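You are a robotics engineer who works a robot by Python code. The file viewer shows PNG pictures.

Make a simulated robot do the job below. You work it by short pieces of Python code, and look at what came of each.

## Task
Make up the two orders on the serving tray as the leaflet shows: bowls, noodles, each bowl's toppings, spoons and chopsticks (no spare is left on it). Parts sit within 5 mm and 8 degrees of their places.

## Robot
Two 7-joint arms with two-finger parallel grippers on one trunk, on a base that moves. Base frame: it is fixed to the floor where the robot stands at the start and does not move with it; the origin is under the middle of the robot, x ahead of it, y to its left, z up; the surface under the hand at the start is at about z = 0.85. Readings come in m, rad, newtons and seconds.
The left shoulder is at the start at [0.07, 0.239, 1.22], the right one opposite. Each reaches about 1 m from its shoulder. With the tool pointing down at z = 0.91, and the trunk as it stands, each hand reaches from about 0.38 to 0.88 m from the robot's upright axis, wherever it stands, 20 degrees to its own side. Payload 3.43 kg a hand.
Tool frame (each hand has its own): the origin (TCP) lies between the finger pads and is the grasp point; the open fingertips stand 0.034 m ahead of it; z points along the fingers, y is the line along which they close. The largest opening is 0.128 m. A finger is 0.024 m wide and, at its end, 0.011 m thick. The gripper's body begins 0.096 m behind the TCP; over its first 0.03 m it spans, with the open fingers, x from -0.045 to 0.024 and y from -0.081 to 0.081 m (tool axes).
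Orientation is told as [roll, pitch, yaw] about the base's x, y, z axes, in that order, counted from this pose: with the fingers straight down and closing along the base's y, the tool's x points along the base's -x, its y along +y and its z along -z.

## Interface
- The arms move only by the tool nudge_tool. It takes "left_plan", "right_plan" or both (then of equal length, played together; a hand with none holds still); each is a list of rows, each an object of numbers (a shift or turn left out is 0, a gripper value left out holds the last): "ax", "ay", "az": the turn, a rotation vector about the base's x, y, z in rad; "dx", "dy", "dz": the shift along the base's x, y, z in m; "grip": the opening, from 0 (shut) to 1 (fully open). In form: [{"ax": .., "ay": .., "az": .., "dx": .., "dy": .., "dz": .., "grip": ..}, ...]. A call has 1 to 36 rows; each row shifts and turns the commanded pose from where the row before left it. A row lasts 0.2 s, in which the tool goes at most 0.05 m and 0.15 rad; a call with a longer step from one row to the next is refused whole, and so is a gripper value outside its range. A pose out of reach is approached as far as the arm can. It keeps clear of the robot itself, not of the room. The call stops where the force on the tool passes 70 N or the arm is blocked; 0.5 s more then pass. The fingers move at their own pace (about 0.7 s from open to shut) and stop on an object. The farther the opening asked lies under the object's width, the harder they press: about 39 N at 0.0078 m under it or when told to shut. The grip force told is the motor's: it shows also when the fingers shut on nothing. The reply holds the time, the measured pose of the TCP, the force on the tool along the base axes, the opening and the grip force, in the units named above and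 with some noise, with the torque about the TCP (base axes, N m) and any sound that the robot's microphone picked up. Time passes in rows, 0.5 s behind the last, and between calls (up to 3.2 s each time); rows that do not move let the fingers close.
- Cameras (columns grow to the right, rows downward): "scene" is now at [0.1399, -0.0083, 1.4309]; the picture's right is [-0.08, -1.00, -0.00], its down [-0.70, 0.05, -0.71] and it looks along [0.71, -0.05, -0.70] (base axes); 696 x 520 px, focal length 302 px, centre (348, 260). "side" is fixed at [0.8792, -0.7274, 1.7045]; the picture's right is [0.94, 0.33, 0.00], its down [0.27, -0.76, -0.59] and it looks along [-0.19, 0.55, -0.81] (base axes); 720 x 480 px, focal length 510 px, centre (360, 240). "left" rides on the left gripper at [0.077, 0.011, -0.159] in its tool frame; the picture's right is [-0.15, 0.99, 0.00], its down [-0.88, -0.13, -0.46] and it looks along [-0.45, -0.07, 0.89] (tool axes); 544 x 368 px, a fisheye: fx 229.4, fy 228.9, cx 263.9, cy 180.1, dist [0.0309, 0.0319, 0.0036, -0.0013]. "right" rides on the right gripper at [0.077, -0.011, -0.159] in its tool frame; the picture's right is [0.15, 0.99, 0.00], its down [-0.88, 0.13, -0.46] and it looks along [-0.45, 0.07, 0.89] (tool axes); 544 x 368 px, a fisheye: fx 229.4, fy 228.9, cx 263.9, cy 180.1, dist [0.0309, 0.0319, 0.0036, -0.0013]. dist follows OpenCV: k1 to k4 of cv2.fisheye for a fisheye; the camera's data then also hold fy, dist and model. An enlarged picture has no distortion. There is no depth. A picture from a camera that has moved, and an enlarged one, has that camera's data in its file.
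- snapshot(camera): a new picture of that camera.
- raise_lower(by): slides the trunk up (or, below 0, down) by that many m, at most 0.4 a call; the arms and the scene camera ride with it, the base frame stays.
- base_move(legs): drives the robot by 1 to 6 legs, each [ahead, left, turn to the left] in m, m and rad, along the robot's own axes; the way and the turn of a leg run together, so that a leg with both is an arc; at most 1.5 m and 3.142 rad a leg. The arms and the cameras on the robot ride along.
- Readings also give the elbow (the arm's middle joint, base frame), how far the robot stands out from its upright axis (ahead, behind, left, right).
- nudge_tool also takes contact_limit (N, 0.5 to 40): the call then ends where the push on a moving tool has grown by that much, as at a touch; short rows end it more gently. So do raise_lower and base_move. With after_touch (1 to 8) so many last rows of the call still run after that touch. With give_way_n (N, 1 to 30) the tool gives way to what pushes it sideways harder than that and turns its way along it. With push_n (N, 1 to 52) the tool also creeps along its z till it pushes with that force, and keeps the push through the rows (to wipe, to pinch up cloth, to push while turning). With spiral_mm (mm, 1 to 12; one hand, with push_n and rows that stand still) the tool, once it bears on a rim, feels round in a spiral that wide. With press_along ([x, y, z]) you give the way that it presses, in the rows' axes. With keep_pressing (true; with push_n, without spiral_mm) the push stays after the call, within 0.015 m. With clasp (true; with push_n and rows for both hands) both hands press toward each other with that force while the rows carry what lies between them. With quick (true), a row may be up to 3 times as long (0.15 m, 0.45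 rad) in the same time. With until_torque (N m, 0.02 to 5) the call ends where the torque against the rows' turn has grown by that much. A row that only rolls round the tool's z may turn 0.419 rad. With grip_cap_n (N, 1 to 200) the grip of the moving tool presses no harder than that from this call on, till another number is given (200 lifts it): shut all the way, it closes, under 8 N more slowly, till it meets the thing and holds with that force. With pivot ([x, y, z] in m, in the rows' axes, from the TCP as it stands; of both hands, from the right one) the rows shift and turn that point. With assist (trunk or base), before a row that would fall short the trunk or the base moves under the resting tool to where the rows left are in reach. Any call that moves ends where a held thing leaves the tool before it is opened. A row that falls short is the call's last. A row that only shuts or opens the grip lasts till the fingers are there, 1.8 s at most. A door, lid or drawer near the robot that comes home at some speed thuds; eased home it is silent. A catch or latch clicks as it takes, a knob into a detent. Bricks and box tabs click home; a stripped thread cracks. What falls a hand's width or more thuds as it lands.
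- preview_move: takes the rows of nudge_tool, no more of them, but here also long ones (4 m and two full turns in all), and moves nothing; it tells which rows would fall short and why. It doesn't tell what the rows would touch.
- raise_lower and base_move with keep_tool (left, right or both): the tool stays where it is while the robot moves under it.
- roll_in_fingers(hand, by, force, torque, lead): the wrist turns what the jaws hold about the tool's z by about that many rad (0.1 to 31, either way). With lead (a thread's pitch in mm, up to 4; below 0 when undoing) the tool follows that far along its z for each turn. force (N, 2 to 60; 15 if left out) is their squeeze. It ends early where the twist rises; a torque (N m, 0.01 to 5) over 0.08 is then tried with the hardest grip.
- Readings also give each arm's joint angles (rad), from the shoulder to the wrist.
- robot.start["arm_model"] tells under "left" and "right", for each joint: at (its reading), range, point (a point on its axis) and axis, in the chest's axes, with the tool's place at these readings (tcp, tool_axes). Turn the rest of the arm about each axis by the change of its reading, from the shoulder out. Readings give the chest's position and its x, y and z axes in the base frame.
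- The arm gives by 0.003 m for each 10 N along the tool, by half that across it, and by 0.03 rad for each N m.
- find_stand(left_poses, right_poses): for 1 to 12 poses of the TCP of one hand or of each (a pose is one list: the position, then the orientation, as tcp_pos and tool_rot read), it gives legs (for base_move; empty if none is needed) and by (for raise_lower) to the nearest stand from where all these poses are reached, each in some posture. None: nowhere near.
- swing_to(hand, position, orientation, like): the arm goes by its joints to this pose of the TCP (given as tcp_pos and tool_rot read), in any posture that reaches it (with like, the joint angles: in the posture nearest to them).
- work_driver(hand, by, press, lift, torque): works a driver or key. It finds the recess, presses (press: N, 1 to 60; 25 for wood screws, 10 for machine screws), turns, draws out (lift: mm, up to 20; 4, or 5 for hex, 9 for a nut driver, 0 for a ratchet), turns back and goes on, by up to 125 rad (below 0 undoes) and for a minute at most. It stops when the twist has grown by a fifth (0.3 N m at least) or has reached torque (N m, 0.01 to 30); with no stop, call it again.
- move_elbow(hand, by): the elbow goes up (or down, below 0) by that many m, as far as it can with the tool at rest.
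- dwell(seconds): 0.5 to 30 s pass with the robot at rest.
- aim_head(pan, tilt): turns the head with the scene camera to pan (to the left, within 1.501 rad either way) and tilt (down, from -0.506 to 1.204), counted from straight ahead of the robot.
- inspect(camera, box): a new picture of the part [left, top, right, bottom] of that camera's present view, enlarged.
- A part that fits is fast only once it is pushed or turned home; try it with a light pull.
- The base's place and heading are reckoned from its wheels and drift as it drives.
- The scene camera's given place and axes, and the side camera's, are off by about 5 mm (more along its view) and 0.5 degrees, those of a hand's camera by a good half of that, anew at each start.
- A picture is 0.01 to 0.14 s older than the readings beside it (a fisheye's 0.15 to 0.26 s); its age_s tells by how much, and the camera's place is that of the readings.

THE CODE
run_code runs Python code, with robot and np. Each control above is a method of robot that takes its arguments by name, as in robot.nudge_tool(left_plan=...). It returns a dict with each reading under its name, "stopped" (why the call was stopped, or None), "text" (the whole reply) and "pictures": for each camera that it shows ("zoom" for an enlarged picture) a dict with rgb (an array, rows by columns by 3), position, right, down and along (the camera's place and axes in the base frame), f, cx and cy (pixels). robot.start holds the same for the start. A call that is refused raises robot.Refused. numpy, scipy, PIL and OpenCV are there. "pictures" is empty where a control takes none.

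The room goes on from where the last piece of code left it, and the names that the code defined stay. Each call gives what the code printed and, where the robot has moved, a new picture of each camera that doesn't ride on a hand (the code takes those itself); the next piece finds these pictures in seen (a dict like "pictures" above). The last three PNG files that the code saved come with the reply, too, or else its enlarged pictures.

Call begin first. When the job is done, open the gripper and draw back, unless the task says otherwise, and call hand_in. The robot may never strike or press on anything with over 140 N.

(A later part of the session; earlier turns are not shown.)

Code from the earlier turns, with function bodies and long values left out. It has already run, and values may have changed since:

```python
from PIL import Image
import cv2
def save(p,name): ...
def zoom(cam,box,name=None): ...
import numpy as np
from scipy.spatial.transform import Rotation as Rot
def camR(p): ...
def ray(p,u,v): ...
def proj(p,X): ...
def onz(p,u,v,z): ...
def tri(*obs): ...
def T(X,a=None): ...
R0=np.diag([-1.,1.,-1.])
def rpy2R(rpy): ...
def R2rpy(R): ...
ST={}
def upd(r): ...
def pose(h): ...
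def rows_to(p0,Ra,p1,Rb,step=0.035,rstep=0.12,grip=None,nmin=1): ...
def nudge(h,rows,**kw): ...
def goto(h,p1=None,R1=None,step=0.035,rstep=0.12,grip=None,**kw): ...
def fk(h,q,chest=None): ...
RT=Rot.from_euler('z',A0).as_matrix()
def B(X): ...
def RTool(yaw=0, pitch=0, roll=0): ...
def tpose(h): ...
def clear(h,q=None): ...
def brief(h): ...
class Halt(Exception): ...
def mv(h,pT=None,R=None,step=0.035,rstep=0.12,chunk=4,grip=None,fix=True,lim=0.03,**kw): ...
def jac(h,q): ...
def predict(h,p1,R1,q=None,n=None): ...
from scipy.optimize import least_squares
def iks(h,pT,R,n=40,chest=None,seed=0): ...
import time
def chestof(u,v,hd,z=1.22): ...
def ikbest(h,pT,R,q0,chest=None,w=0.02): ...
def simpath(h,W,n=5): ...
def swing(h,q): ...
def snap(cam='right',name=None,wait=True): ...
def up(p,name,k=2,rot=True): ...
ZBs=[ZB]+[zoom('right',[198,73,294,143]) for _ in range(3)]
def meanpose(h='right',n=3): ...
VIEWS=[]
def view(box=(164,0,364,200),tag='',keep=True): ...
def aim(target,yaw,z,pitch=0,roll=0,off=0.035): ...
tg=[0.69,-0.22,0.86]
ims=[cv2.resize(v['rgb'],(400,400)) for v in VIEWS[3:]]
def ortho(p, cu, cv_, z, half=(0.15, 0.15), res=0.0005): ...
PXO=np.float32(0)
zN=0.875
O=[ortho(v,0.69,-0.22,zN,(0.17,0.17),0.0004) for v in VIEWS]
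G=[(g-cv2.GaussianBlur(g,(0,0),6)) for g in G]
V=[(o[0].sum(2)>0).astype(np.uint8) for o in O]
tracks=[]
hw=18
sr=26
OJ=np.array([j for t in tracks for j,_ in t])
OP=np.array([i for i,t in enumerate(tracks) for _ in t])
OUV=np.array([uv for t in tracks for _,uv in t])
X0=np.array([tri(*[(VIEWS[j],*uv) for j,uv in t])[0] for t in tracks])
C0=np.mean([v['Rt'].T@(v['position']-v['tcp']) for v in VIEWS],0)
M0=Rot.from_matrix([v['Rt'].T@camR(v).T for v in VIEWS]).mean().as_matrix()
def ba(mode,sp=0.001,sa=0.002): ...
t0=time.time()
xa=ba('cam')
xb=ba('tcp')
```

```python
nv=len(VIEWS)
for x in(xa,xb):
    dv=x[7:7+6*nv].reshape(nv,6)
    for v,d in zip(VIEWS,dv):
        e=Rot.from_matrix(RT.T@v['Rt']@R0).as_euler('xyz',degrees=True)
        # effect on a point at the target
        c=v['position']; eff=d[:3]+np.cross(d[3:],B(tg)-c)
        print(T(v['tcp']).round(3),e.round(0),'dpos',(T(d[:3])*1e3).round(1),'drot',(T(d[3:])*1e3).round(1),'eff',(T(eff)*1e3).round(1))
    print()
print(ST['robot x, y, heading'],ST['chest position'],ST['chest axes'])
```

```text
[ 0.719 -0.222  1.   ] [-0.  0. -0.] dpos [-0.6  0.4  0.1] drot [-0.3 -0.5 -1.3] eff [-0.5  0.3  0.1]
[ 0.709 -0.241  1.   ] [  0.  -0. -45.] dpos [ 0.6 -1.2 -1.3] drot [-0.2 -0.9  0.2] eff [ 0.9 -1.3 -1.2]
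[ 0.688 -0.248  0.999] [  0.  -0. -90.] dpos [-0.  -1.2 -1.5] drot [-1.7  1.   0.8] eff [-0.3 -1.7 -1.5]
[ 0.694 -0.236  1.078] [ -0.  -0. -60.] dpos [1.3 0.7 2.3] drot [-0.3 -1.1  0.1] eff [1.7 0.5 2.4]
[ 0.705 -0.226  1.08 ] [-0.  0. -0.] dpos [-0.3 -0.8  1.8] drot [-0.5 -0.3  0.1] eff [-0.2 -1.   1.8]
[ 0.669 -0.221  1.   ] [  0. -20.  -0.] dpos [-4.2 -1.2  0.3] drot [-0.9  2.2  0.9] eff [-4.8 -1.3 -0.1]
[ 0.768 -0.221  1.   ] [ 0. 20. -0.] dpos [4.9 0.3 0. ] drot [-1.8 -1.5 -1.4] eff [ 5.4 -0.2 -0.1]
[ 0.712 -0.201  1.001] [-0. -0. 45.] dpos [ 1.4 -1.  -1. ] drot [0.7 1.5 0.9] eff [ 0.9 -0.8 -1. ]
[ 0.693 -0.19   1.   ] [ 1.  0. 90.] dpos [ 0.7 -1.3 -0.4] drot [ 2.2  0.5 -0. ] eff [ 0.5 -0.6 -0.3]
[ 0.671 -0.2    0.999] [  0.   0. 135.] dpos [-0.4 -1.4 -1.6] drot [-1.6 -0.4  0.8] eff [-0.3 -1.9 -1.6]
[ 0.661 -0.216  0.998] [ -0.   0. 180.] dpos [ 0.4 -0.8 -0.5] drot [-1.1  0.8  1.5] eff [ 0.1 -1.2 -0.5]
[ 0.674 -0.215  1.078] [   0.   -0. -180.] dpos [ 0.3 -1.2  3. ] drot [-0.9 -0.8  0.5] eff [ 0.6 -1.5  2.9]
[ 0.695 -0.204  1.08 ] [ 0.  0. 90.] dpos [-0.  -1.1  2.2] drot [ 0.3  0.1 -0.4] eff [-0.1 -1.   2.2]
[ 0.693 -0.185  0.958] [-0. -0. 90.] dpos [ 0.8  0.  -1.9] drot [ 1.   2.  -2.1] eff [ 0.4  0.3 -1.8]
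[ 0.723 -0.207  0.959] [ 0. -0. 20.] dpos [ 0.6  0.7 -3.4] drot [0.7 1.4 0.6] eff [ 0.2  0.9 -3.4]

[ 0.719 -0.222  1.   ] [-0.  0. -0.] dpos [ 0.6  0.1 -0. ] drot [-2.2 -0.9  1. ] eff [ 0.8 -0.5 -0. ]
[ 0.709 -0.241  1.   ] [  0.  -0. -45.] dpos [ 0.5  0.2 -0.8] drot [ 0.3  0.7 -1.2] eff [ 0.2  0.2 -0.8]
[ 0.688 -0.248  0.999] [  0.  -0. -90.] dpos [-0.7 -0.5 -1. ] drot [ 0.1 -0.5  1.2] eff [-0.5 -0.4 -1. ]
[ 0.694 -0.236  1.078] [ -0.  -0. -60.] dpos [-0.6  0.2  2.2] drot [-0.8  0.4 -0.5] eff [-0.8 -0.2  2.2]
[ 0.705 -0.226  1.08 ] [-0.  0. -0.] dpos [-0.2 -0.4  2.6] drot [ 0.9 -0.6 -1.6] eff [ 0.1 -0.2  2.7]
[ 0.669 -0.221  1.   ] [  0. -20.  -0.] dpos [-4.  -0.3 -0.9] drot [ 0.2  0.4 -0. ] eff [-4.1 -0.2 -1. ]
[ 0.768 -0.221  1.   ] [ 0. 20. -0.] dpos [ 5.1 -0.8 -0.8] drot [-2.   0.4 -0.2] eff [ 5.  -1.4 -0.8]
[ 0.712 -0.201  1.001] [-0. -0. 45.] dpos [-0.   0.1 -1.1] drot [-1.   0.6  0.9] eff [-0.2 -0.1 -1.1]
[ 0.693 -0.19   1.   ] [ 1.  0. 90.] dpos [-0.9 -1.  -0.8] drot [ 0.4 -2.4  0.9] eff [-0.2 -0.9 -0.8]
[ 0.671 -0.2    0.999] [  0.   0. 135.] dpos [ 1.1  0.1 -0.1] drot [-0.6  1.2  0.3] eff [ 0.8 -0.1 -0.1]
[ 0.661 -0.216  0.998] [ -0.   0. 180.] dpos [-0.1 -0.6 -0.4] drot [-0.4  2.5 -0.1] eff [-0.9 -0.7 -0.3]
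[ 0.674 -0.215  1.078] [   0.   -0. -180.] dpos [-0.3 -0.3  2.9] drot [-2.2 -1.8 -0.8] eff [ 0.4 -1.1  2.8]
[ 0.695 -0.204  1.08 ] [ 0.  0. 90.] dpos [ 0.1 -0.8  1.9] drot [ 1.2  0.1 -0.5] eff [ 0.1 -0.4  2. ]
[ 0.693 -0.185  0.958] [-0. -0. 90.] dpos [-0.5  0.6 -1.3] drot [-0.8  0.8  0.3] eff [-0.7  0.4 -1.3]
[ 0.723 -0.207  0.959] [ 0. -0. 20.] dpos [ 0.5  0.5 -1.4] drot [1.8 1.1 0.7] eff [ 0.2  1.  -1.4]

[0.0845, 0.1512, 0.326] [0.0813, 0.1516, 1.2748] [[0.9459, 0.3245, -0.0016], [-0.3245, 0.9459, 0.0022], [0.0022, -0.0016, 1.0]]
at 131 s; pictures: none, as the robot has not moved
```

```python
import scipy.sparse as sps, scipy.sparse.linalg as spl
def ba2(mode,sp=0.0008,sa=0.0015,sf=0.003):
    nv=len(VIEWS); npt=len(X0)
    if mode=='cam': Cs=np.array([v['position'] for v in VIEWS]); Ms=np.array([camR(v).T for v in VIEWS])
    else: Cs=np.array([v['tcp']+v['Rt']@C0 for v in VIEWS]); Ms=np.array([v['Rt']@M0 for v in VIEWS])
    f=np.array([v['f'] for v in VIEWS]); cc=np.array([[v['cx'],v['cy']] for v in VIEWS])
    def pr(x):
        he=x[:6]; dv=x[7:7+6*nv].reshape(nv,6); X=x[7+6*nv:].reshape(-1,3)
        C=Cs+Ms@he[:3]+dv[:,:3]; M=Rot.from_rotvec(dv[:,3:]).as_matrix()@Ms@Rot.from_rotvec(he[3:]).as_matrix()
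        c=np.einsum('nji,nj->ni',M[OJ],X[OP]-C[OJ]); return (cc[OJ]+(1+x[6])*f[OJ,None]*c[:,:2]/c[:,2:]-OUV)
    x=np.r_[np.zeros(7+6*nv),X0.ravel()]; n=len(x); m=len(OJ)
    pw=np.r_[np.full(3,1/.004),np.full(3,1/.008),1/sf,np.tile([1/sp]*3+[1/sa]*3,nv),np.zeros(3*npt)]
    for it in range(15):
        r=pr(x); w=1/0.25/np.sqrt(1+(np.linalg.norm(r,axis=1)/0.5)**2)
        rows=[];cols=[];vals=[]
        def add(idx,col):
            x2=x.copy(); x2[idx]+=1e-6; d=(pr(x2)-r)/1e-6*w[:,None]
            rows.append(np.arange(2*m)); cols.append(np.repeat(col,2)); vals.append(d.ravel())
        for k in range(7): add(k,np.full(m,k))
        for k in range(6): add(7+6*np.arange(nv)+k,7+6*OJ+k)
        for k in range(3): add(7+6*nv+3*np.arange(npt)+k,7+6*nv+3*OP+k)
        J=sps.csr_matrix((np.concatenate(vals),(np.concatenate(rows),np.concatenate(cols))),shape=(2*m,n))
        H=(J.T@J).toarray()+np.diag(pw**2); g=J.T@(r*w[:,None]).ravel()+pw**2*x
        x=x-np.linalg.solve(H,g)
    dv=x[7:7+6*nv].reshape(nv,6); sd=np.sqrt(np.diag(np.linalg.inv(H))[:7])
    print(mode,'he',x[:7],'sd',sd,'\n px med',np.median(np.abs(r)).round(3),'pos rms mm',(dv[:,:3].std(0)*1e3).round(2),'rot mrad',(dv[:,3:].std(0)*1e3).round(2),'z',np.median(x[7+6*nv:].reshape(-1,3)[:,2]))
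    return x
xa=ba2('cam'); xb=ba2('tcp')
for x in(xa,xb):
    dv=x[7:7+6*nv].reshape(nv,6)
    for v,d in zip(VIEWS,dv):
        e=Rot.from_matrix(RT.T@v['Rt']@R0).as_euler('xyz',degrees=True)
        c=v['position']; eff=d[:3]+np.cross(d[3:],B(tg)-c)
        print(T(v['tcp']).round(3),e.round(0),'dpos',(T(d[:3])*1e3).round(1),'drot',(T(d[3:])*1e3).round(1),'eff',(T(eff)*1e3).round(1))
    print()
```

```text
cam he [ 0.0012  0.0017 -0.001  -0.0068  0.0044  0.0054  0.0018] sd [0.0003 0.0008 0.0018 0.0005 0.0014 0.0026 0.0004] 
 px med 0.117 pos rms mm [0.54 0.54 0.71] rot mrad [0.76 0.73 0.94] z 0.8812884020207071
tcp he [ 0.0011  0.0016 -0.     -0.0068  0.0047  0.0047  0.0017] sd [0.0003 0.0008 0.0018 0.0005 0.0014 0.0026 0.0004] 
 px med 0.117 pos rms mm [0.53 0.42 0.36] rot mrad [1.01 0.89 0.8 ] z 0.8809231508621985
[ 0.719 -0.222  1.   ] [-0.  0. -0.] dpos [-1.   0.8  0.8] drot [ 0.   0.  -1.4] eff [-1.   0.7  0.8]
[ 0.709 -0.241  1.   ] [  0.  -0. -45.] dpos [-0.  -0.6 -0.5] drot [ 0.1 -0.7 -0. ] eff [ 0.1 -0.6 -0.5]
[ 0.688 -0.248  0.999] [  0.  -0. -90.] dpos [-0.7 -0.5 -0.7] drot [-0.5  0.8  0.4] eff [-0.9 -0.7 -0.7]
[ 0.694 -0.236  1.078] [ -0.  -0. -60.] dpos [ 0.7  1.  -0.1] drot [ 0.3 -1.3 -0.2] eff [ 1.2  1.1 -0.1]
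[ 0.705 -0.226  1.08 ] [-0.  0. -0.] dpos [-0.3 -0.2 -0.6] drot [-0.5  0.   0.1] eff [-0.3 -0.4 -0.6]
[ 0.669 -0.221  1.   ] [  0. -20.  -0.] dpos [-0.4 -0.6  1.6] drot [-1.1  1.1  0.5] eff [-0.7 -0.8  1.4]
[ 0.768 -0.221  1.   ] [ 0. 20. -0.] dpos [0.3 0.4 0.7] drot [-0.7  0.4 -1.5] eff [0.2 0.3 0.7]
[ 0.712 -0.201  1.001] [-0. -0. 45.] dpos [ 1.1 -0.4 -0.2] drot [-0.   0.6  0.8] eff [ 0.8 -0.4 -0.2]
[ 0.693 -0.19   1.   ] [ 1.  0. 90.] dpos [ 0.3 -0.5  0.4] drot [ 1.6 -1.2  0.1] eff [0.6 0.  0.4]
[ 0.671 -0.2    0.999] [  0.   0. 135.] dpos [-0.4 -0.4 -0.9] drot [-1.3 -0.7  0.7] eff [-0.2 -0.8 -1. ]
[ 0.661 -0.216  0.998] [ -0.   0. 180.] dpos [0.1 0.  0.2] drot [0.4 0.1 1.7] eff [0.1 0.1 0.2]
[ 0.674 -0.215  1.078] [   0.   -0. -180.] dpos [ 0.2 -0.4  0.3] drot [0.1 0.2 0.2] eff [ 0.1 -0.3  0.3]
[ 0.695 -0.204  1.08 ] [ 0.  0. 90.] dpos [-0.1  0.1 -0.3] drot [-0.2 -0.  -0.1] eff [-0.   0.1 -0.4]
[ 0.693 -0.185  0.958] [-0. -0. 90.] dpos [0.5 0.8 0.6] drot [ 0.1  0.  -2.1] eff [0.6 0.9 0.6]
[ 0.723 -0.207  0.959] [ 0. -0. 20.] dpos [-0.2  0.6 -1.1] drot [1.8 0.1 0.5] eff [-0.2  1.1 -1. ]

[ 0.719 -0.222  1.   ] [-0.  0. -0.] dpos [0.5 0.1 0.4] drot [-1.2 -0.5  1.1] eff [ 0.6 -0.3  0.4]
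[ 0.709 -0.241  1.   ] [  0.  -0. -45.] dpos [ 0.4  0.7 -0.4] drot [ 0.1  1.  -1.2] eff [ 0.   0.7 -0.4]
[ 0.688 -0.248  0.999] [  0.  -0. -90.] dpos [-0.7 -0.  -0.5] drot [ 0.6 -0.6  1.1] eff [-0.5  0.2 -0.5]
[ 0.694 -0.236  1.078] [ -0.  -0. -60.] dpos [-0.6  0.2 -0.1] drot [-0.4 -0.1 -0.5] eff [-0.6  0.  -0.1]
[ 0.705 -0.226  1.08 ] [-0.  0. -0.] dpos [0.  0.  0.3] drot [ 0.6 -0.5 -1.5] eff [0.3 0.2 0.3]
[ 0.669 -0.221  1.   ] [  0. -20.  -0.] dpos [ 0.3 -0.   0.1] drot [ 0.2 -0.1 -0.2] eff [0.3 0.  0.2]
[ 0.768 -0.221  1.   ] [ 0. 20. -0.] dpos [ 0.4 -0.9 -0.1] drot [-0.9  0.8 -0.4] eff [ 0.2 -1.1 -0.1]
[ 0.712 -0.201  1.001] [-0. -0. 45.] dpos [-0.1  0.3 -0.6] drot [-1.   0.4  0.8] eff [-0.2 -0.  -0.7]
[ 0.693 -0.19   1.   ] [ 1.  0. 90.] dpos [-0.8 -0.8 -0.3] drot [ 0.  -2.6  0.9] eff [-0.1 -0.8 -0.4]
[ 0.671 -0.2    0.999] [  0.   0. 135.] dpos [1.2 0.1 0.2] drot [0.4 0.8 0.1] eff [1.  0.2 0.3]
[ 0.661 -0.216  0.998] [ -0.   0. 180.] dpos [-0.2 -0.3  0. ] drot [0.4 1.3 0.3] eff [-0.6 -0.2  0.1]
[ 0.674 -0.215  1.078] [   0.   -0. -180.] dpos [-0.1 -0.2  0.4] drot [-1.6 -0.9 -0.9] eff [ 0.2 -0.7  0.4]
[ 0.695 -0.204  1.08 ] [ 0.  0. 90.] dpos [ 0.2 -0.2 -0.4] drot [ 0.9  0.5 -0.4] eff [ 0.1  0.1 -0.3]
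[ 0.693 -0.185  0.958] [-0. -0. 90.] dpos [-0.5  0.6  0.6] drot [-0.7  0.1  0.2] eff [-0.5  0.5  0.5]
[ 0.723 -0.207  0.959] [ 0. -0. 20.] dpos [0.  0.4 0.4] drot [2.5 0.4 0.7] eff [-0.1  1.   0.4]
at 131 s; pictures: none, as the robot has not moved
```

```python
HE=(xa[:7]+xb[:7])/2
def corr(v):
    C=(np.array(v['position'])+v['tcp']+v['Rt']@C0)/2
    M=Rot.from_matrix([camR(v).T,v['Rt']@M0]).mean().as_matrix()
    C=C+M@HE[:3]; M=M@Rot.from_rotvec(HE[3:6]).as_matrix()
    w=dict(v); w.update(position=C,right=M[:,0],down=M[:,1],along=M[:,2],f=v['f']*(1+HE[6])); return w
def refine(v,d):
    w=dict(v); M=camR(v).T; return w
def look(box=(164,0,364,200),name=None):
    z=corr(view(box,keep=False))
    if name: save(z,name)
    return z
PV=[corr(v) for v in VIEWS]
TV=[]
for tgt,yaw,z in[([0.69,0.115,0.85],0,1.13),([0.69,0.115,0.85],90,1.13),([0.69,0.115,0.85],180,1.13),([0.74,0.015,0.85],180,0.97),([0.62,0.0,0.85],90,0.97),([0.62,0.22,0.85],0,0.97),([0.74,0.21,0.85],0,0.97)]:
    P,R=aim(tgt,yaw,z); mv('right',P,R,chunk=6); TV.append(look((144,0,384,200) if z>1.1 else (164,0,364,200)))
brief('right')
ims=[ortho(v,0.69,0.115,0.851,(0.17,0.22),0.0008)[0] for v in TV]+[np.zeros((425,550,3),np.uint8)]*2
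Image.fromarray(np.vstack([np.hstack(ims[i:i+3]) for i in(0,3,6)])).save('a.png')
```

```text
right T [0.7732 0.2083 0.969 ] rpy [ 0.2 -0.2  0.1] F [0.3, -0.2, -0.7] open 0.128 gf 0.1 elb [ 0.64 -0.1   1.19] clr (np.float64(0.294), np.float64(0.256)) q [ 1.28  0.84 -1.3   1.6   1.38 -1.62  1.27] t 161.6
at 162 s; pictures: scene, side, a.png
```

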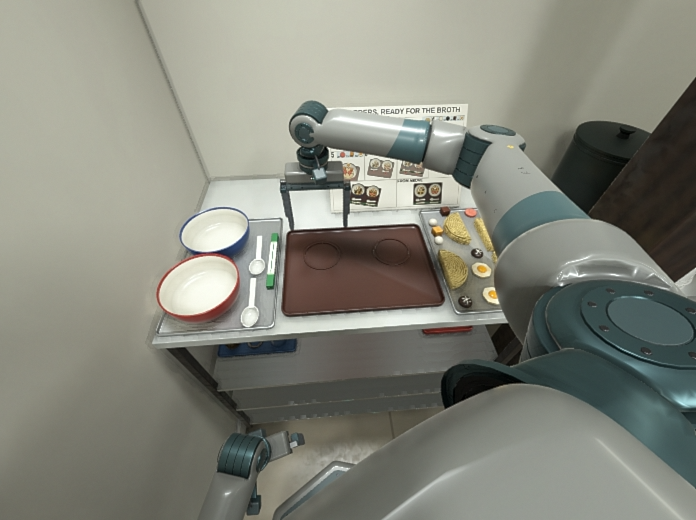

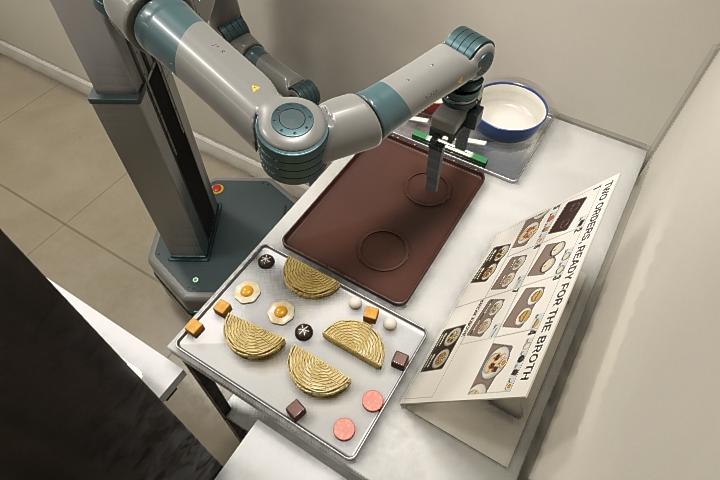

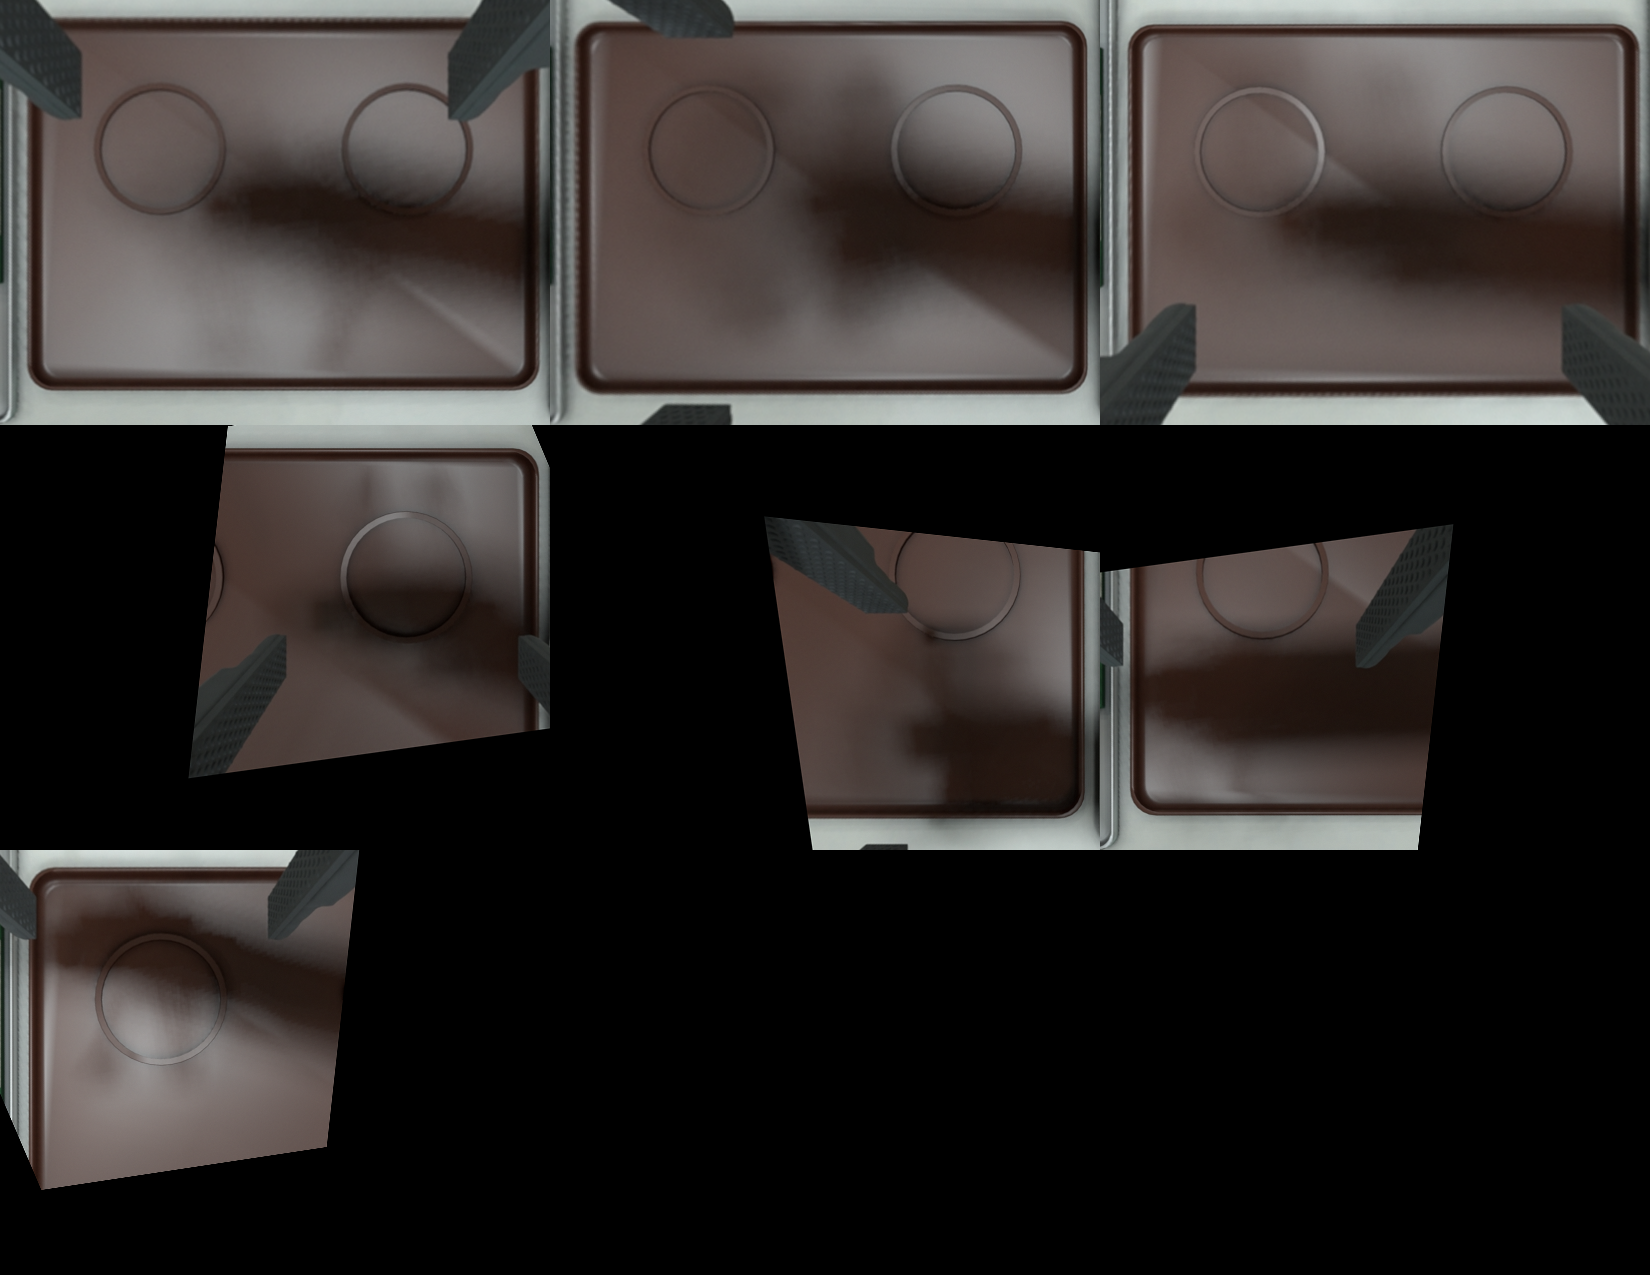

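```python
from scipy.ndimage import map_coordinates, gaussian_filter1d
def samp(p,XT,img):
    sh=XT.shape[:-1]; uv=proj(p,XT.reshape(-1,3)@RT.T)
    return map_coordinates(img,[uv[:,1],uv[:,0]],order=1,cval=np.nan).reshape(sh)
def gray(p): return p['rgb'].astype(np.float32).mean(2)
def edges(p,P,N,img,w=0.008,sign=1,thr=8,st=0.0002,sig=2):
    s=np.arange(-w,w+1e-9,st); X=P[:,None,:]+s[None,:,None]*N[:,None,:]
    pr=samp(p,X,img); ok=~np.isnan(pr).any(1); g=gaussian_filter1d(np.nan_to_num(pr),sig,axis=1,order=1,mode='nearest')/st*0.001
    g=np.abs(g) if sign==0 else sign*g
    k=g.argmax(1); m=g.max(1); ok&=(m>thr)&(k>1)&(k<len(s)-2)
    return X[np.arange(len(P)),k][ok],ok
def onzT(p,XT,z):
    c=T(p['position']); d=XT-c; return c+d*((z-c[2])/d[:,2:3])
obs=[]
for j,p in enumerate(TV):
    img=gray(p); z=0.865
    for side,(P,N) in enumerate([(np.c_[np.full(60,0.552),np.linspace(-0.06,0.29,60),np.full(60,z)],[-1,0,0]),(np.c_[np.full(60,0.838),np.linspace(-0.06,0.29,60),np.full(60,z)],[1,0,0]),
                    (np.c_[np.linspace(0.575,0.815,50),np.full(50,0.308),np.full(50,z)],[0,1,0]),(np.c_[np.linspace(0.575,0.815,50),np.full(50,-0.089),np.full(50,z)],[0,-1,0])]):
        E,ok=edges(p,P,np.tile(N,(len(P),1)).astype(float),img,w=0.006,thr=18)
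        if len(E)>8: obs.append((j,side,E)); print(j,side,len(E),np.median(E[:,side//2]).round(4),end=' | ')
def ftray(x):
    cu,cv_,a,hu,hv,z=x; out=[]
    for j,side,E in obs:
        Q=onzT(TV[j],E,z)[:,:2]-[cu,cv_]; lu=Q@[np.cos(a),np.sin(a)]; lv=Q@[-np.sin(a),np.cos(a)]
        out.append([lu+hu,lu-hu,lv-hv,lv+hv][side])
    return np.concatenate(out)*1e3
s=least_squares(ftray,[0.695,0.11,0,0.143,0.198,0.865],loss='cauchy',f_scale=0.5,x_scale=0.001); TR=s.x; print('\ntray',TR,np.median(np.abs(s.fun)))
# rings
from scipy.optimize import minimize
th=np.linspace(0,2*np.pi,120,endpoint=False); cs=np.c_[np.cos(th),np.sin(th),0*th]
for c0 in([0.741,0.207],[0.741,0.010]):
    best=[]
    GM=[]
    for p in TV:
        g=np.log(gray(p)+10); g=cv2.GaussianBlur(g,(0,0),0.8); GM.append(np.minimum(np.hypot(cv2.Sobel(g,-1,1,0),cv2.Sobel(g,-1,0,1)),0.5))
    def sc(x):
        t=0
        for p,g in zip(TV,GM):
            for rr in x[3:5]: t+=np.nansum(samp(p,np.array(x[:3])+rr*cs,g))
        return -t
    for z in(0.854,0.857,0.860):
        s=minimize(sc,c0+[z,0.0475,0.0518],method='Nelder-Mead',options=dict(initial_simplex=np.array(c0+[z,0.0475,0.0518])+np.vstack([np.zeros(5),np.eye(5)*0.001]),xatol=2e-5)); print(s.x,round(s.fun,1))
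```

```text
0 0 60 0.5498 | 0 1 56 0.8388 | 0 2 42 0.3064 | 0 3 28 -0.0904 | 1 0 60 0.5496 | 1 1 48 0.839 | 1 2 23 0.3064 | 1 3 42 -0.0904 | 2 0 54 0.5496 | 2 1 60 0.8382 | 2 2 47 0.307 | 2 3 24 -0.0864 | 3 1 35 0.8386 | 3 3 27 -0.0902 | 4 0 31 0.5494 | 4 3 37 -0.0902 | 5 0 35 0.549 | 5 2 33 0.3058 | 6 1 31 0.8388 | 6 2 30 0.3064 | 
tray [0.6941 0.108  0.0009 0.1443 0.1981 0.8657] 0.22557838303319255
[0.739  0.2058 0.8544 0.0461 0.0522] -433.4
[0.7398 0.2058 0.853  0.0526 0.0526] -423.1
[0.7398 0.2057 0.853  0.0526 0.0526] -422.8
[0.7389 0.0101 0.8563 0.0469 0.0518] -462.9
[0.739  0.0102 0.8566 0.0469 0.0518] -462.7
[0.7419 0.0105 0.8572 0.0497 0.0497] -395.3
at 162 s; pictures: none, as the robot has not moved
```

```python
LI=np.mean([z['rgb'].astype(np.float32) for z in ZBs],0)[::-1,::-1].copy()
LG=LI.mean(2)
def fitline(a,b):
    a=np.array(a)/2; b=np.array(b)/2; d=(b-a)/np.linalg.norm(b-a); n=np.array([d[1],-d[0]])  # outward for clockwise order
    pts=[]
    for t in np.linspace(0,1,60):
        s=np.arange(-8,8,0.1); X=a+(b-a)*t+s[:,None]*n
        pr=map_coordinates(LG,[X[:,1],X[:,0]],order=3); bg=pr[-20:].mean()
        k=np.where(pr<bg-0.35*(bg-pr.min()))[0].max(); pts.append(X[k])
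    pts=np.array(pts); c=pts.mean(0); U,S,Vt=np.linalg.svd(pts-c); nn=Vt[1]; print(S[1]/np.sqrt(60))
    return np.r_[nn,-nn@c]
Ls=[fitline((230,143),(950,236)),fitline((992,295),(964,860)),fitline((915,896),(125,785)),fitline((78,725),(161,190))]
cor=[np.cross(Ls[i-1],Ls[i]) for i in range(4)]; cor=np.array([c[:2]/c[2] for c in cor]); print(cor*2)
hu,hv=0.1443+0.0005,0.1981+0.0005
res=0.00025; W_,H_=1680,1240
def t2p(lu,lv): return (W_/2-lv/res-0.5,H_/2-lu/res-0.5)
dst=np.float32([t2p(hu,hv),t2p(hu,-hv),t2p(-hu,-hv),t2p(-hu,hv)])
Hm=cv2.getPerspectiveTransform(np.float32(cor),dst)
LR=cv2.warpPerspective(LI,Hm,(W_,H_),flags=cv2.INTER_CUBIC)
LRv=np.clip((LR/180)**0.7*255,0,255).astype(np.uint8)
Image.fromarray(LRv).save('a.png')
```

```text
0.03717993313051265
0.14070634357210196
0.8601561178974826
0.05059402336287913
[[167.9793 132.6318]
 [991.9424 240.9779]
 [961.1205 904.551 ]
 [ 68.1189 774.266 ]]
at 162 s; pictures: a.png
```

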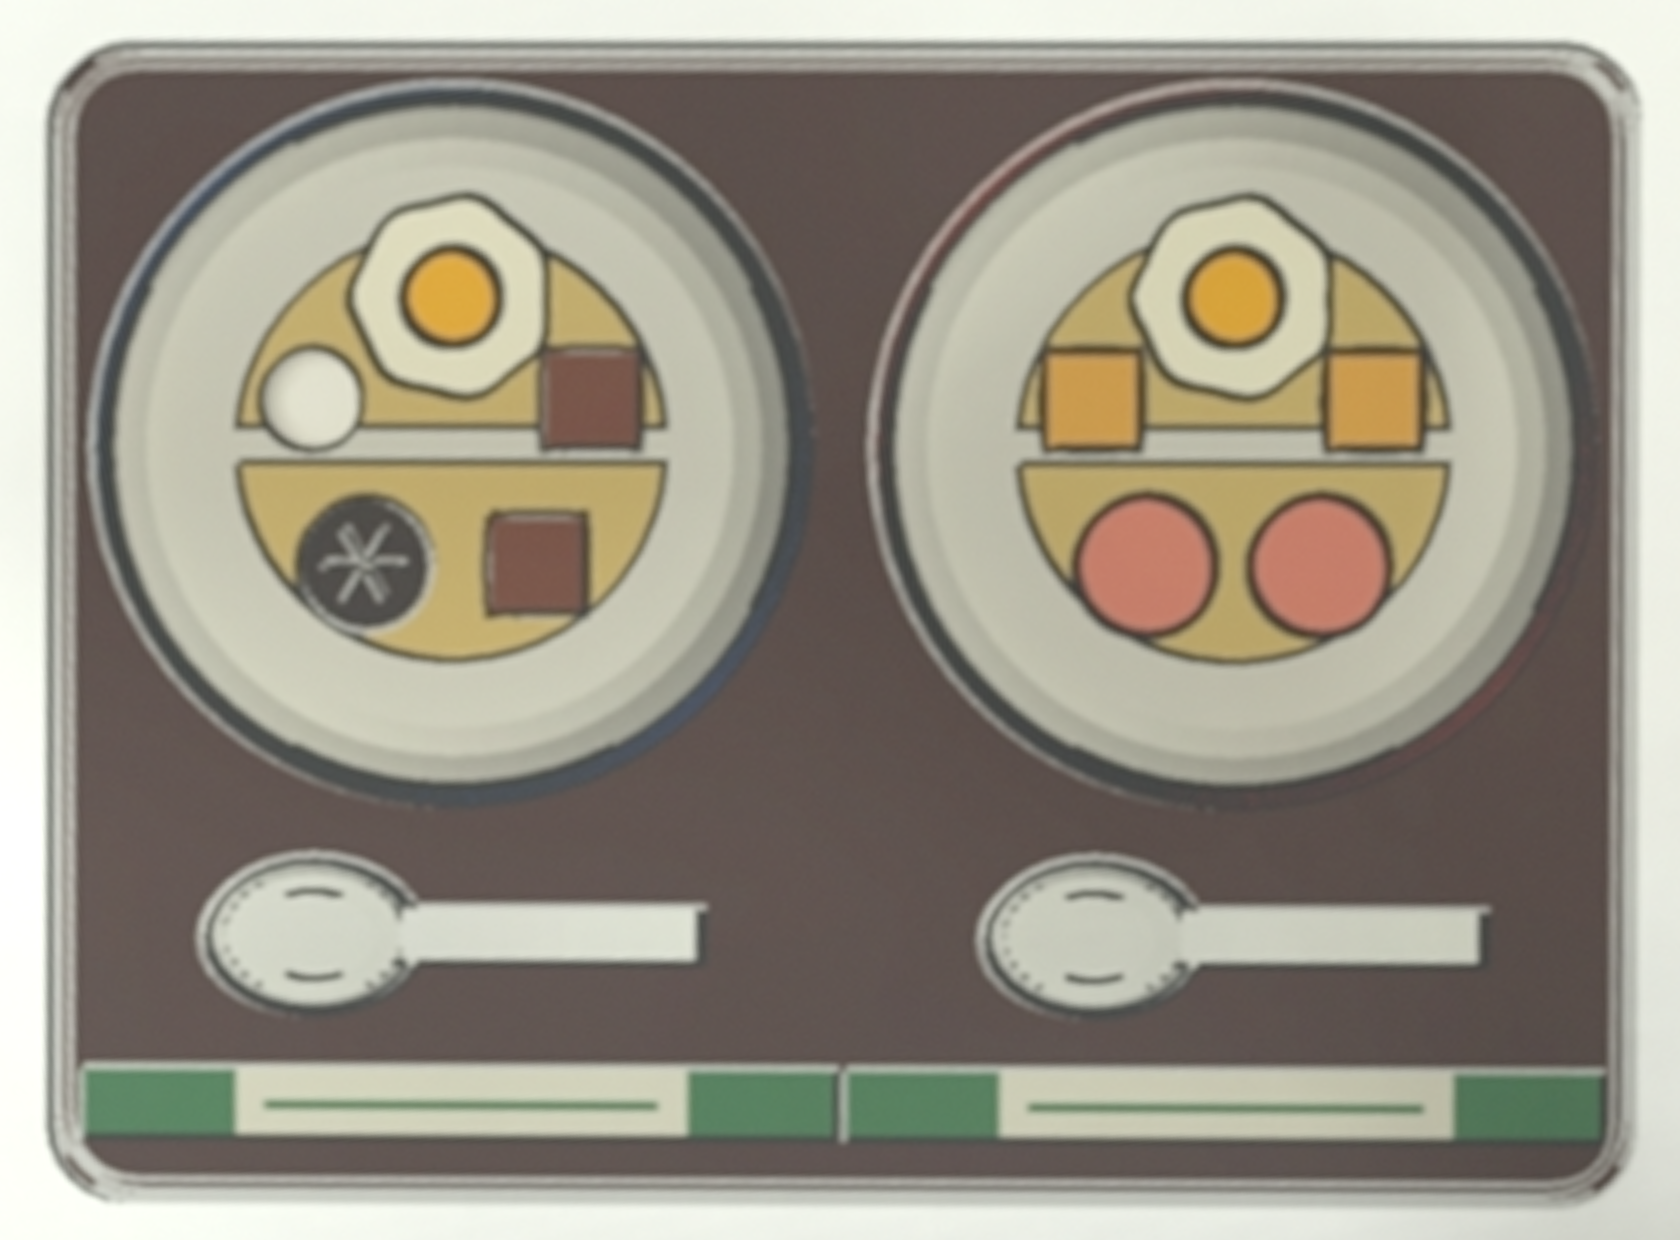

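```python
LRg=LR.mean(2)
def fl(a,b,n):
    a=np.array(a,float); b=np.array(b,float); n=np.array(n,float); pts=[]
    for t in np.linspace(0,1,80):
        s=np.arange(-9,9,0.25); X=a+(b-a)*t+s[:,None]*n
        g=gaussian_filter1d(map_coordinates(LRg,[X[:,1],X[:,0]],order=1),6,order=1); pts.append(X[g.argmax()])
    pts=np.array(pts); k=np.ones(len(pts),bool)
    for _ in range(4):
        c=pts[k].mean(0); nn=np.linalg.svd(pts[k]-c)[2][1]; e=(pts-c)@nn; k=np.abs(e)<max(0.7,2*e[k].std())
    return np.r_[nn,-nn@c]
Ls=[fl((150,71),(1540,71),(0,-1)),fl((1608,140),(1608,1050),(1,0)),fl((1540,1175),(150,1173),(0,1)),fl((78,1050),(78,140),(-1,0))]
c2=[np.cross(Ls[i-1],Ls[i]) for i in range(4)]; c2=np.array([c[:2]/c[2] for c in c2]); print(c2)
hv2=(c2[1,0]+c2[2,0]-c2[0,0]-c2[3,0])/4*res; hu2=0.1443-(0.1981-hv2); print(hu2,hv2)
H2=cv2.getPerspectiveTransform(np.float32(c2),np.float32([t2p(hu2,hv2),t2p(hu2,-hv2),t2p(-hu2,-hv2),t2p(-hu2,hv2)]))
LR2=cv2.warpPerspective(LI,H2@Hm,(W_,H_),flags=cv2.INTER_CUBIC)
LRv=np.clip((LR2/180)**0.7*255,0,255).astype(np.uint8)
g=LR2.mean(2)
def circ(cx,cy,r,a0=0,a1=360,w=8,mode='min'):
    pts=[]
    for a in np.radians(np.linspace(a0,a1,90)):
        s=np.arange(r-w,r+w,0.25); x=cx+s*np.cos(a); y=cy+s*np.sin(a); pr=map_coordinates(g,[y,x],order=1)
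        k=gaussian_filter1d(pr,4).argmin() if mode=='min' else gaussian_filter1d(pr,6,order=1).argmin(); pts.append((x[k],y[k]))
    pts=np.array(pts); s=least_squares(lambda q:np.hypot(pts[:,0]-q[0],pts[:,1]-q[1])-q[2],[cx,cy,r],loss='cauchy',f_scale=0.7)
    return np.array([(H_/2-s.x[1]-.5)*res,(W_/2-s.x[0]-.5)*res,s.x[2]*res])*1e3
for n,a in dict(bowlL=(449,443,338,0,360,10,'g'),bowlR=(1231,443,338,0,360,10,'g'),yolkL=(449,295,50),yolkR=(1231,295,50),ball=(311,396,51),mush=(362,562,67,0,360,10,'min'),ham1=(1144,563,69),ham2=(1318,563,69),
   noodF=(449,446,214,10,170),noodFR=(1231,446,214,10,170)).items(): print(n,circ(*a).round(1))
def gridim(im,x0,y0,w,h,k=2,cx=None,cy=None):
    o=cv2.resize(im[y0:y0+h,x0:x0+w],None,fx=k,fy=k,interpolation=cv2.INTER_CUBIC).copy()
    for m in range(-200,201,10):
        x=int(round((cx-m/1e3/res-x0+.5)*k)); y=int(round((cy-m/1e3/res-y0+.5)*k))
        if 0<=x<w*k: cv2.line(o,(x,0),(x,h*k),(0,120,255),1); cv2.putText(o,str(m),(x+2,14),0,0.45,(255,0,0),1)
        if 0<=y<h*k: cv2.line(o,(0,y),(w*k,y),(0,120,255),1); cv2.putText(o,str(m),(2,y-2),0,0.45,(255,0,0),1)
    return o
cL=t2p(0.045,0.0978); cR=t2p(0.045,-0.0978); c0=t2p(0,0)
Image.fromarray(np.hstack([gridim(LRv,200,160,500,540,1.7,*cL) if 0 else gridim(LRv,200,160,500,540,2,*cL),gridim(LRv,982,160,500,540,2,*cR)])).save('a.png')
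Image.fromarray(gridim(LRv,20,800,1640,420,1,*c0)).save('b.png')
```

```text
[[  75.1393   70.1715]
 [1612.0973   70.889 ]
 [1607.4388 1180.4733]
 [  74.9116 1173.674 ]]
0.13804282751472 0.19184282751471998
bowlL [44.9 97.6 84.4]
bowlR [ 44.9 -97.9  84.4]
yolkL [81.6 97.5 11.9]
yolkR [ 81.7 -97.9  11.9]
ball [ 56.2 132.4  12.9]
mush [ 14.4 119.4  14.3]
ham1 [ 14.9 -76.3  17.3]
ham2 [  14.9 -119.6   17.4]
noodF [44.9 97.5 53.8]
noodFR [ 44.9 -97.9  53.8]
at 162 s; pictures: a.png, b.png
```

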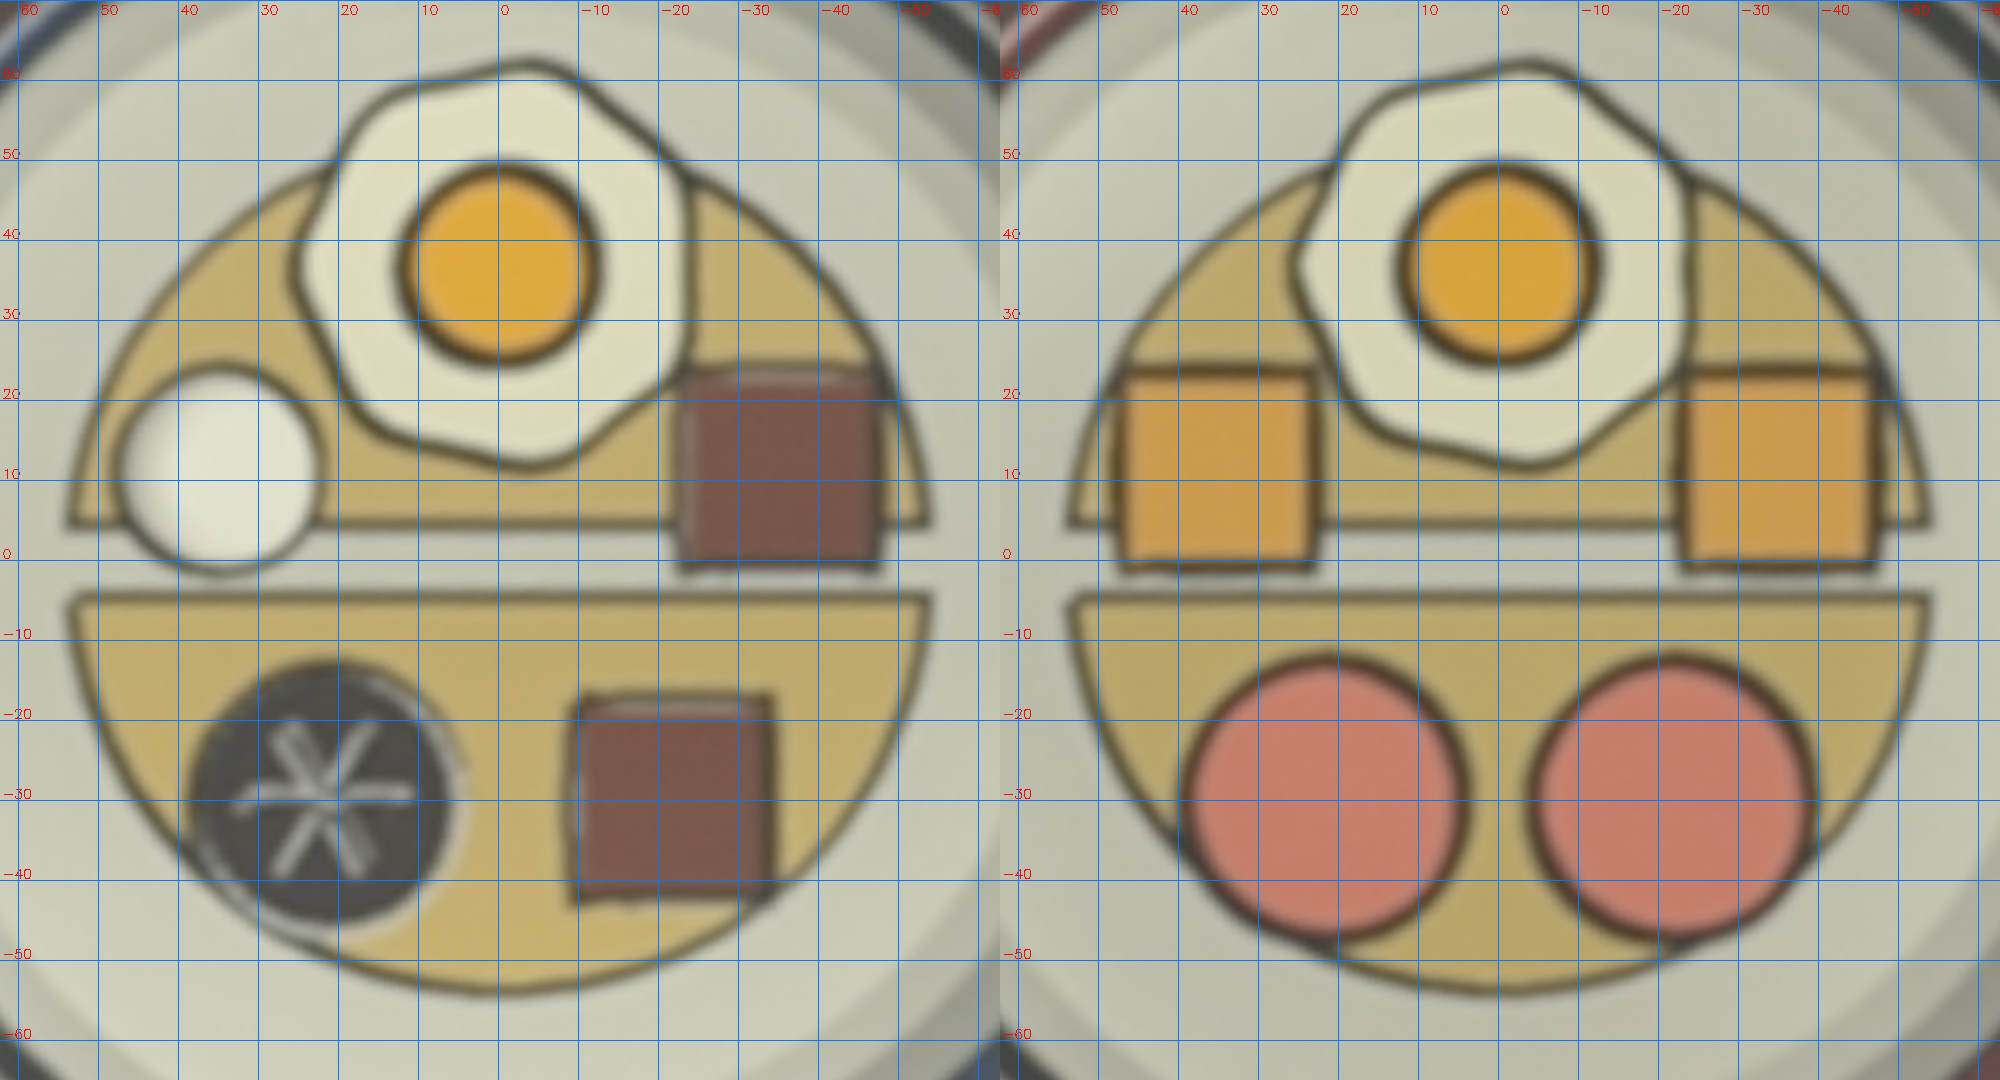

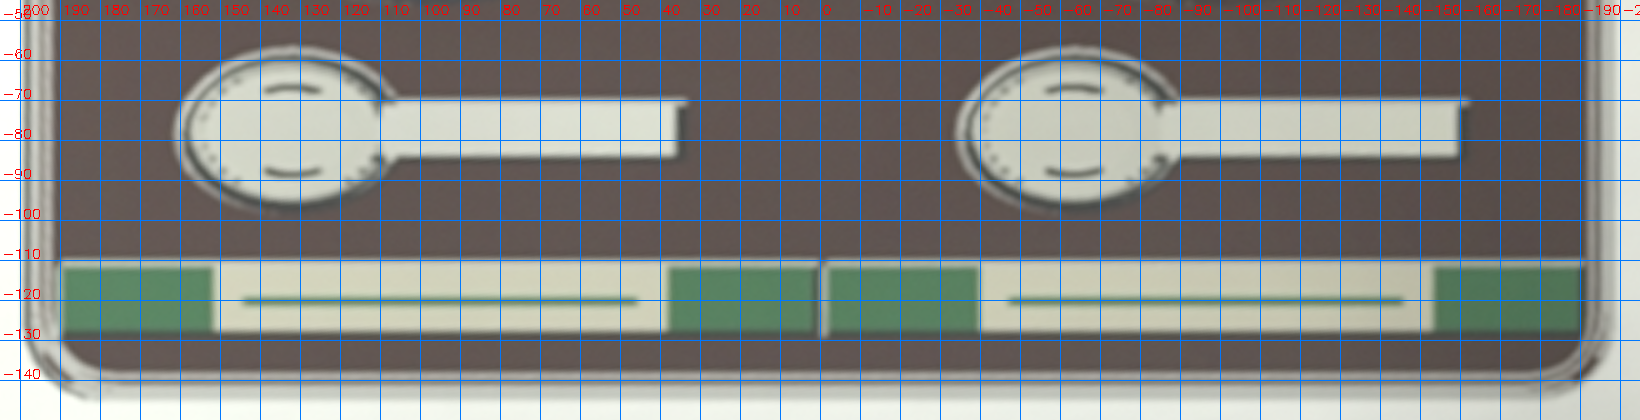

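```python
TC=np.array([0.6940,0.1080]); BC={'blue':TC+[0.045,0.0978],'red':TC+[0.045,-0.0978]}
LV=[]
for P,yaw in[([0.74,0.28,1.08],0),([0.76,0.39,1.08],0),([0.76,0.38,1.08],-80),([0.65,0.38,1.08],-70),([0.66,0.36,1.08],0),([0.66,0.33,1.08],90)]:
    mv('right',P,RTool(yaw),chunk=4); LV.append(look((124,0,404,200))); brief('right')
ims=[ortho(v,0.70,0.44,0.86,(0.2,0.17),0.0007)[0] for v in LV]
Image.fromarray(np.vstack([np.hstack(ims[i:i+3]) for i in(0,3)])).save('a.png')
```

```text
right T [0.7398 0.2799 1.0783] rpy [ 0.3 -0.1 -0. ] F [0.5, -0.3, -0.3] open 0.128 gf 0.1 elb [ 0.65 -0.04  1.24] clr (np.float64(0.222), np.float64(0.319)) q [ 1.44  0.7  -1.26  1.61  1.48 -1.79  1.42] t 164.0
right T [0.7589 0.3895 1.0818] rpy [-0.   0.2  0.5] F [-0.3, -0.4, -0.3] open 0.128 gf 0.1 elb [0.65 0.08 1.25] clr (np.float64(0.11), np.float64(0.415)) q [ 1.48  0.43 -1.28  1.26  1.42 -1.78  1.33] t 167.2
right T [0.7581 0.3812 1.0799] rpy [  0.2  -0.1 -79.8] F [0.1, -0.4, -0.1] open 0.128 gf 0.1 elb [0.65 0.07 1.24] clr (np.float64(0.108), np.float64(0.411)) q [ 1.46  0.44 -1.23  1.29  1.38 -1.82  2.74] t 172.3
right T [0.6518 0.3792 1.0778] rpy [  0.1   0.2 -70.2] F [0.2, 0.5, -0.4] open 0.128 gf 0.0 elb [0.66 0.04 1.26] clr (np.float64(0.114), np.float64(0.396)) q [ 1.52  0.5  -1.38  1.66  1.53 -1.74  2.91] t 175.1
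right T [0.6599 0.3589 1.0803] rpy [-0.3  0.   0.3] F [0.7, 0.1, 0.2] open 0.128 gf 0.1 elb [0.65 0.03 1.26] clr (np.float64(0.14), np.float64(0.384)) q [ 1.51  0.54 -1.36  1.68  1.54 -1.75  1.66] t 179.6
right T [0.6617 0.3307 1.0798] rpy [-0.2  0.  90. ] F [0.9, -0.2, 0.4] open 0.128 gf 0.1 elb [ 0.66 -0.01  1.26] clr (np.float64(0.208), np.float64(0.356)) q [ 1.51  0.62 -1.36  1.75  1.55 -1.75  0.1 ] t 185.5
at 186 s; pictures: scene, side, a.png
```

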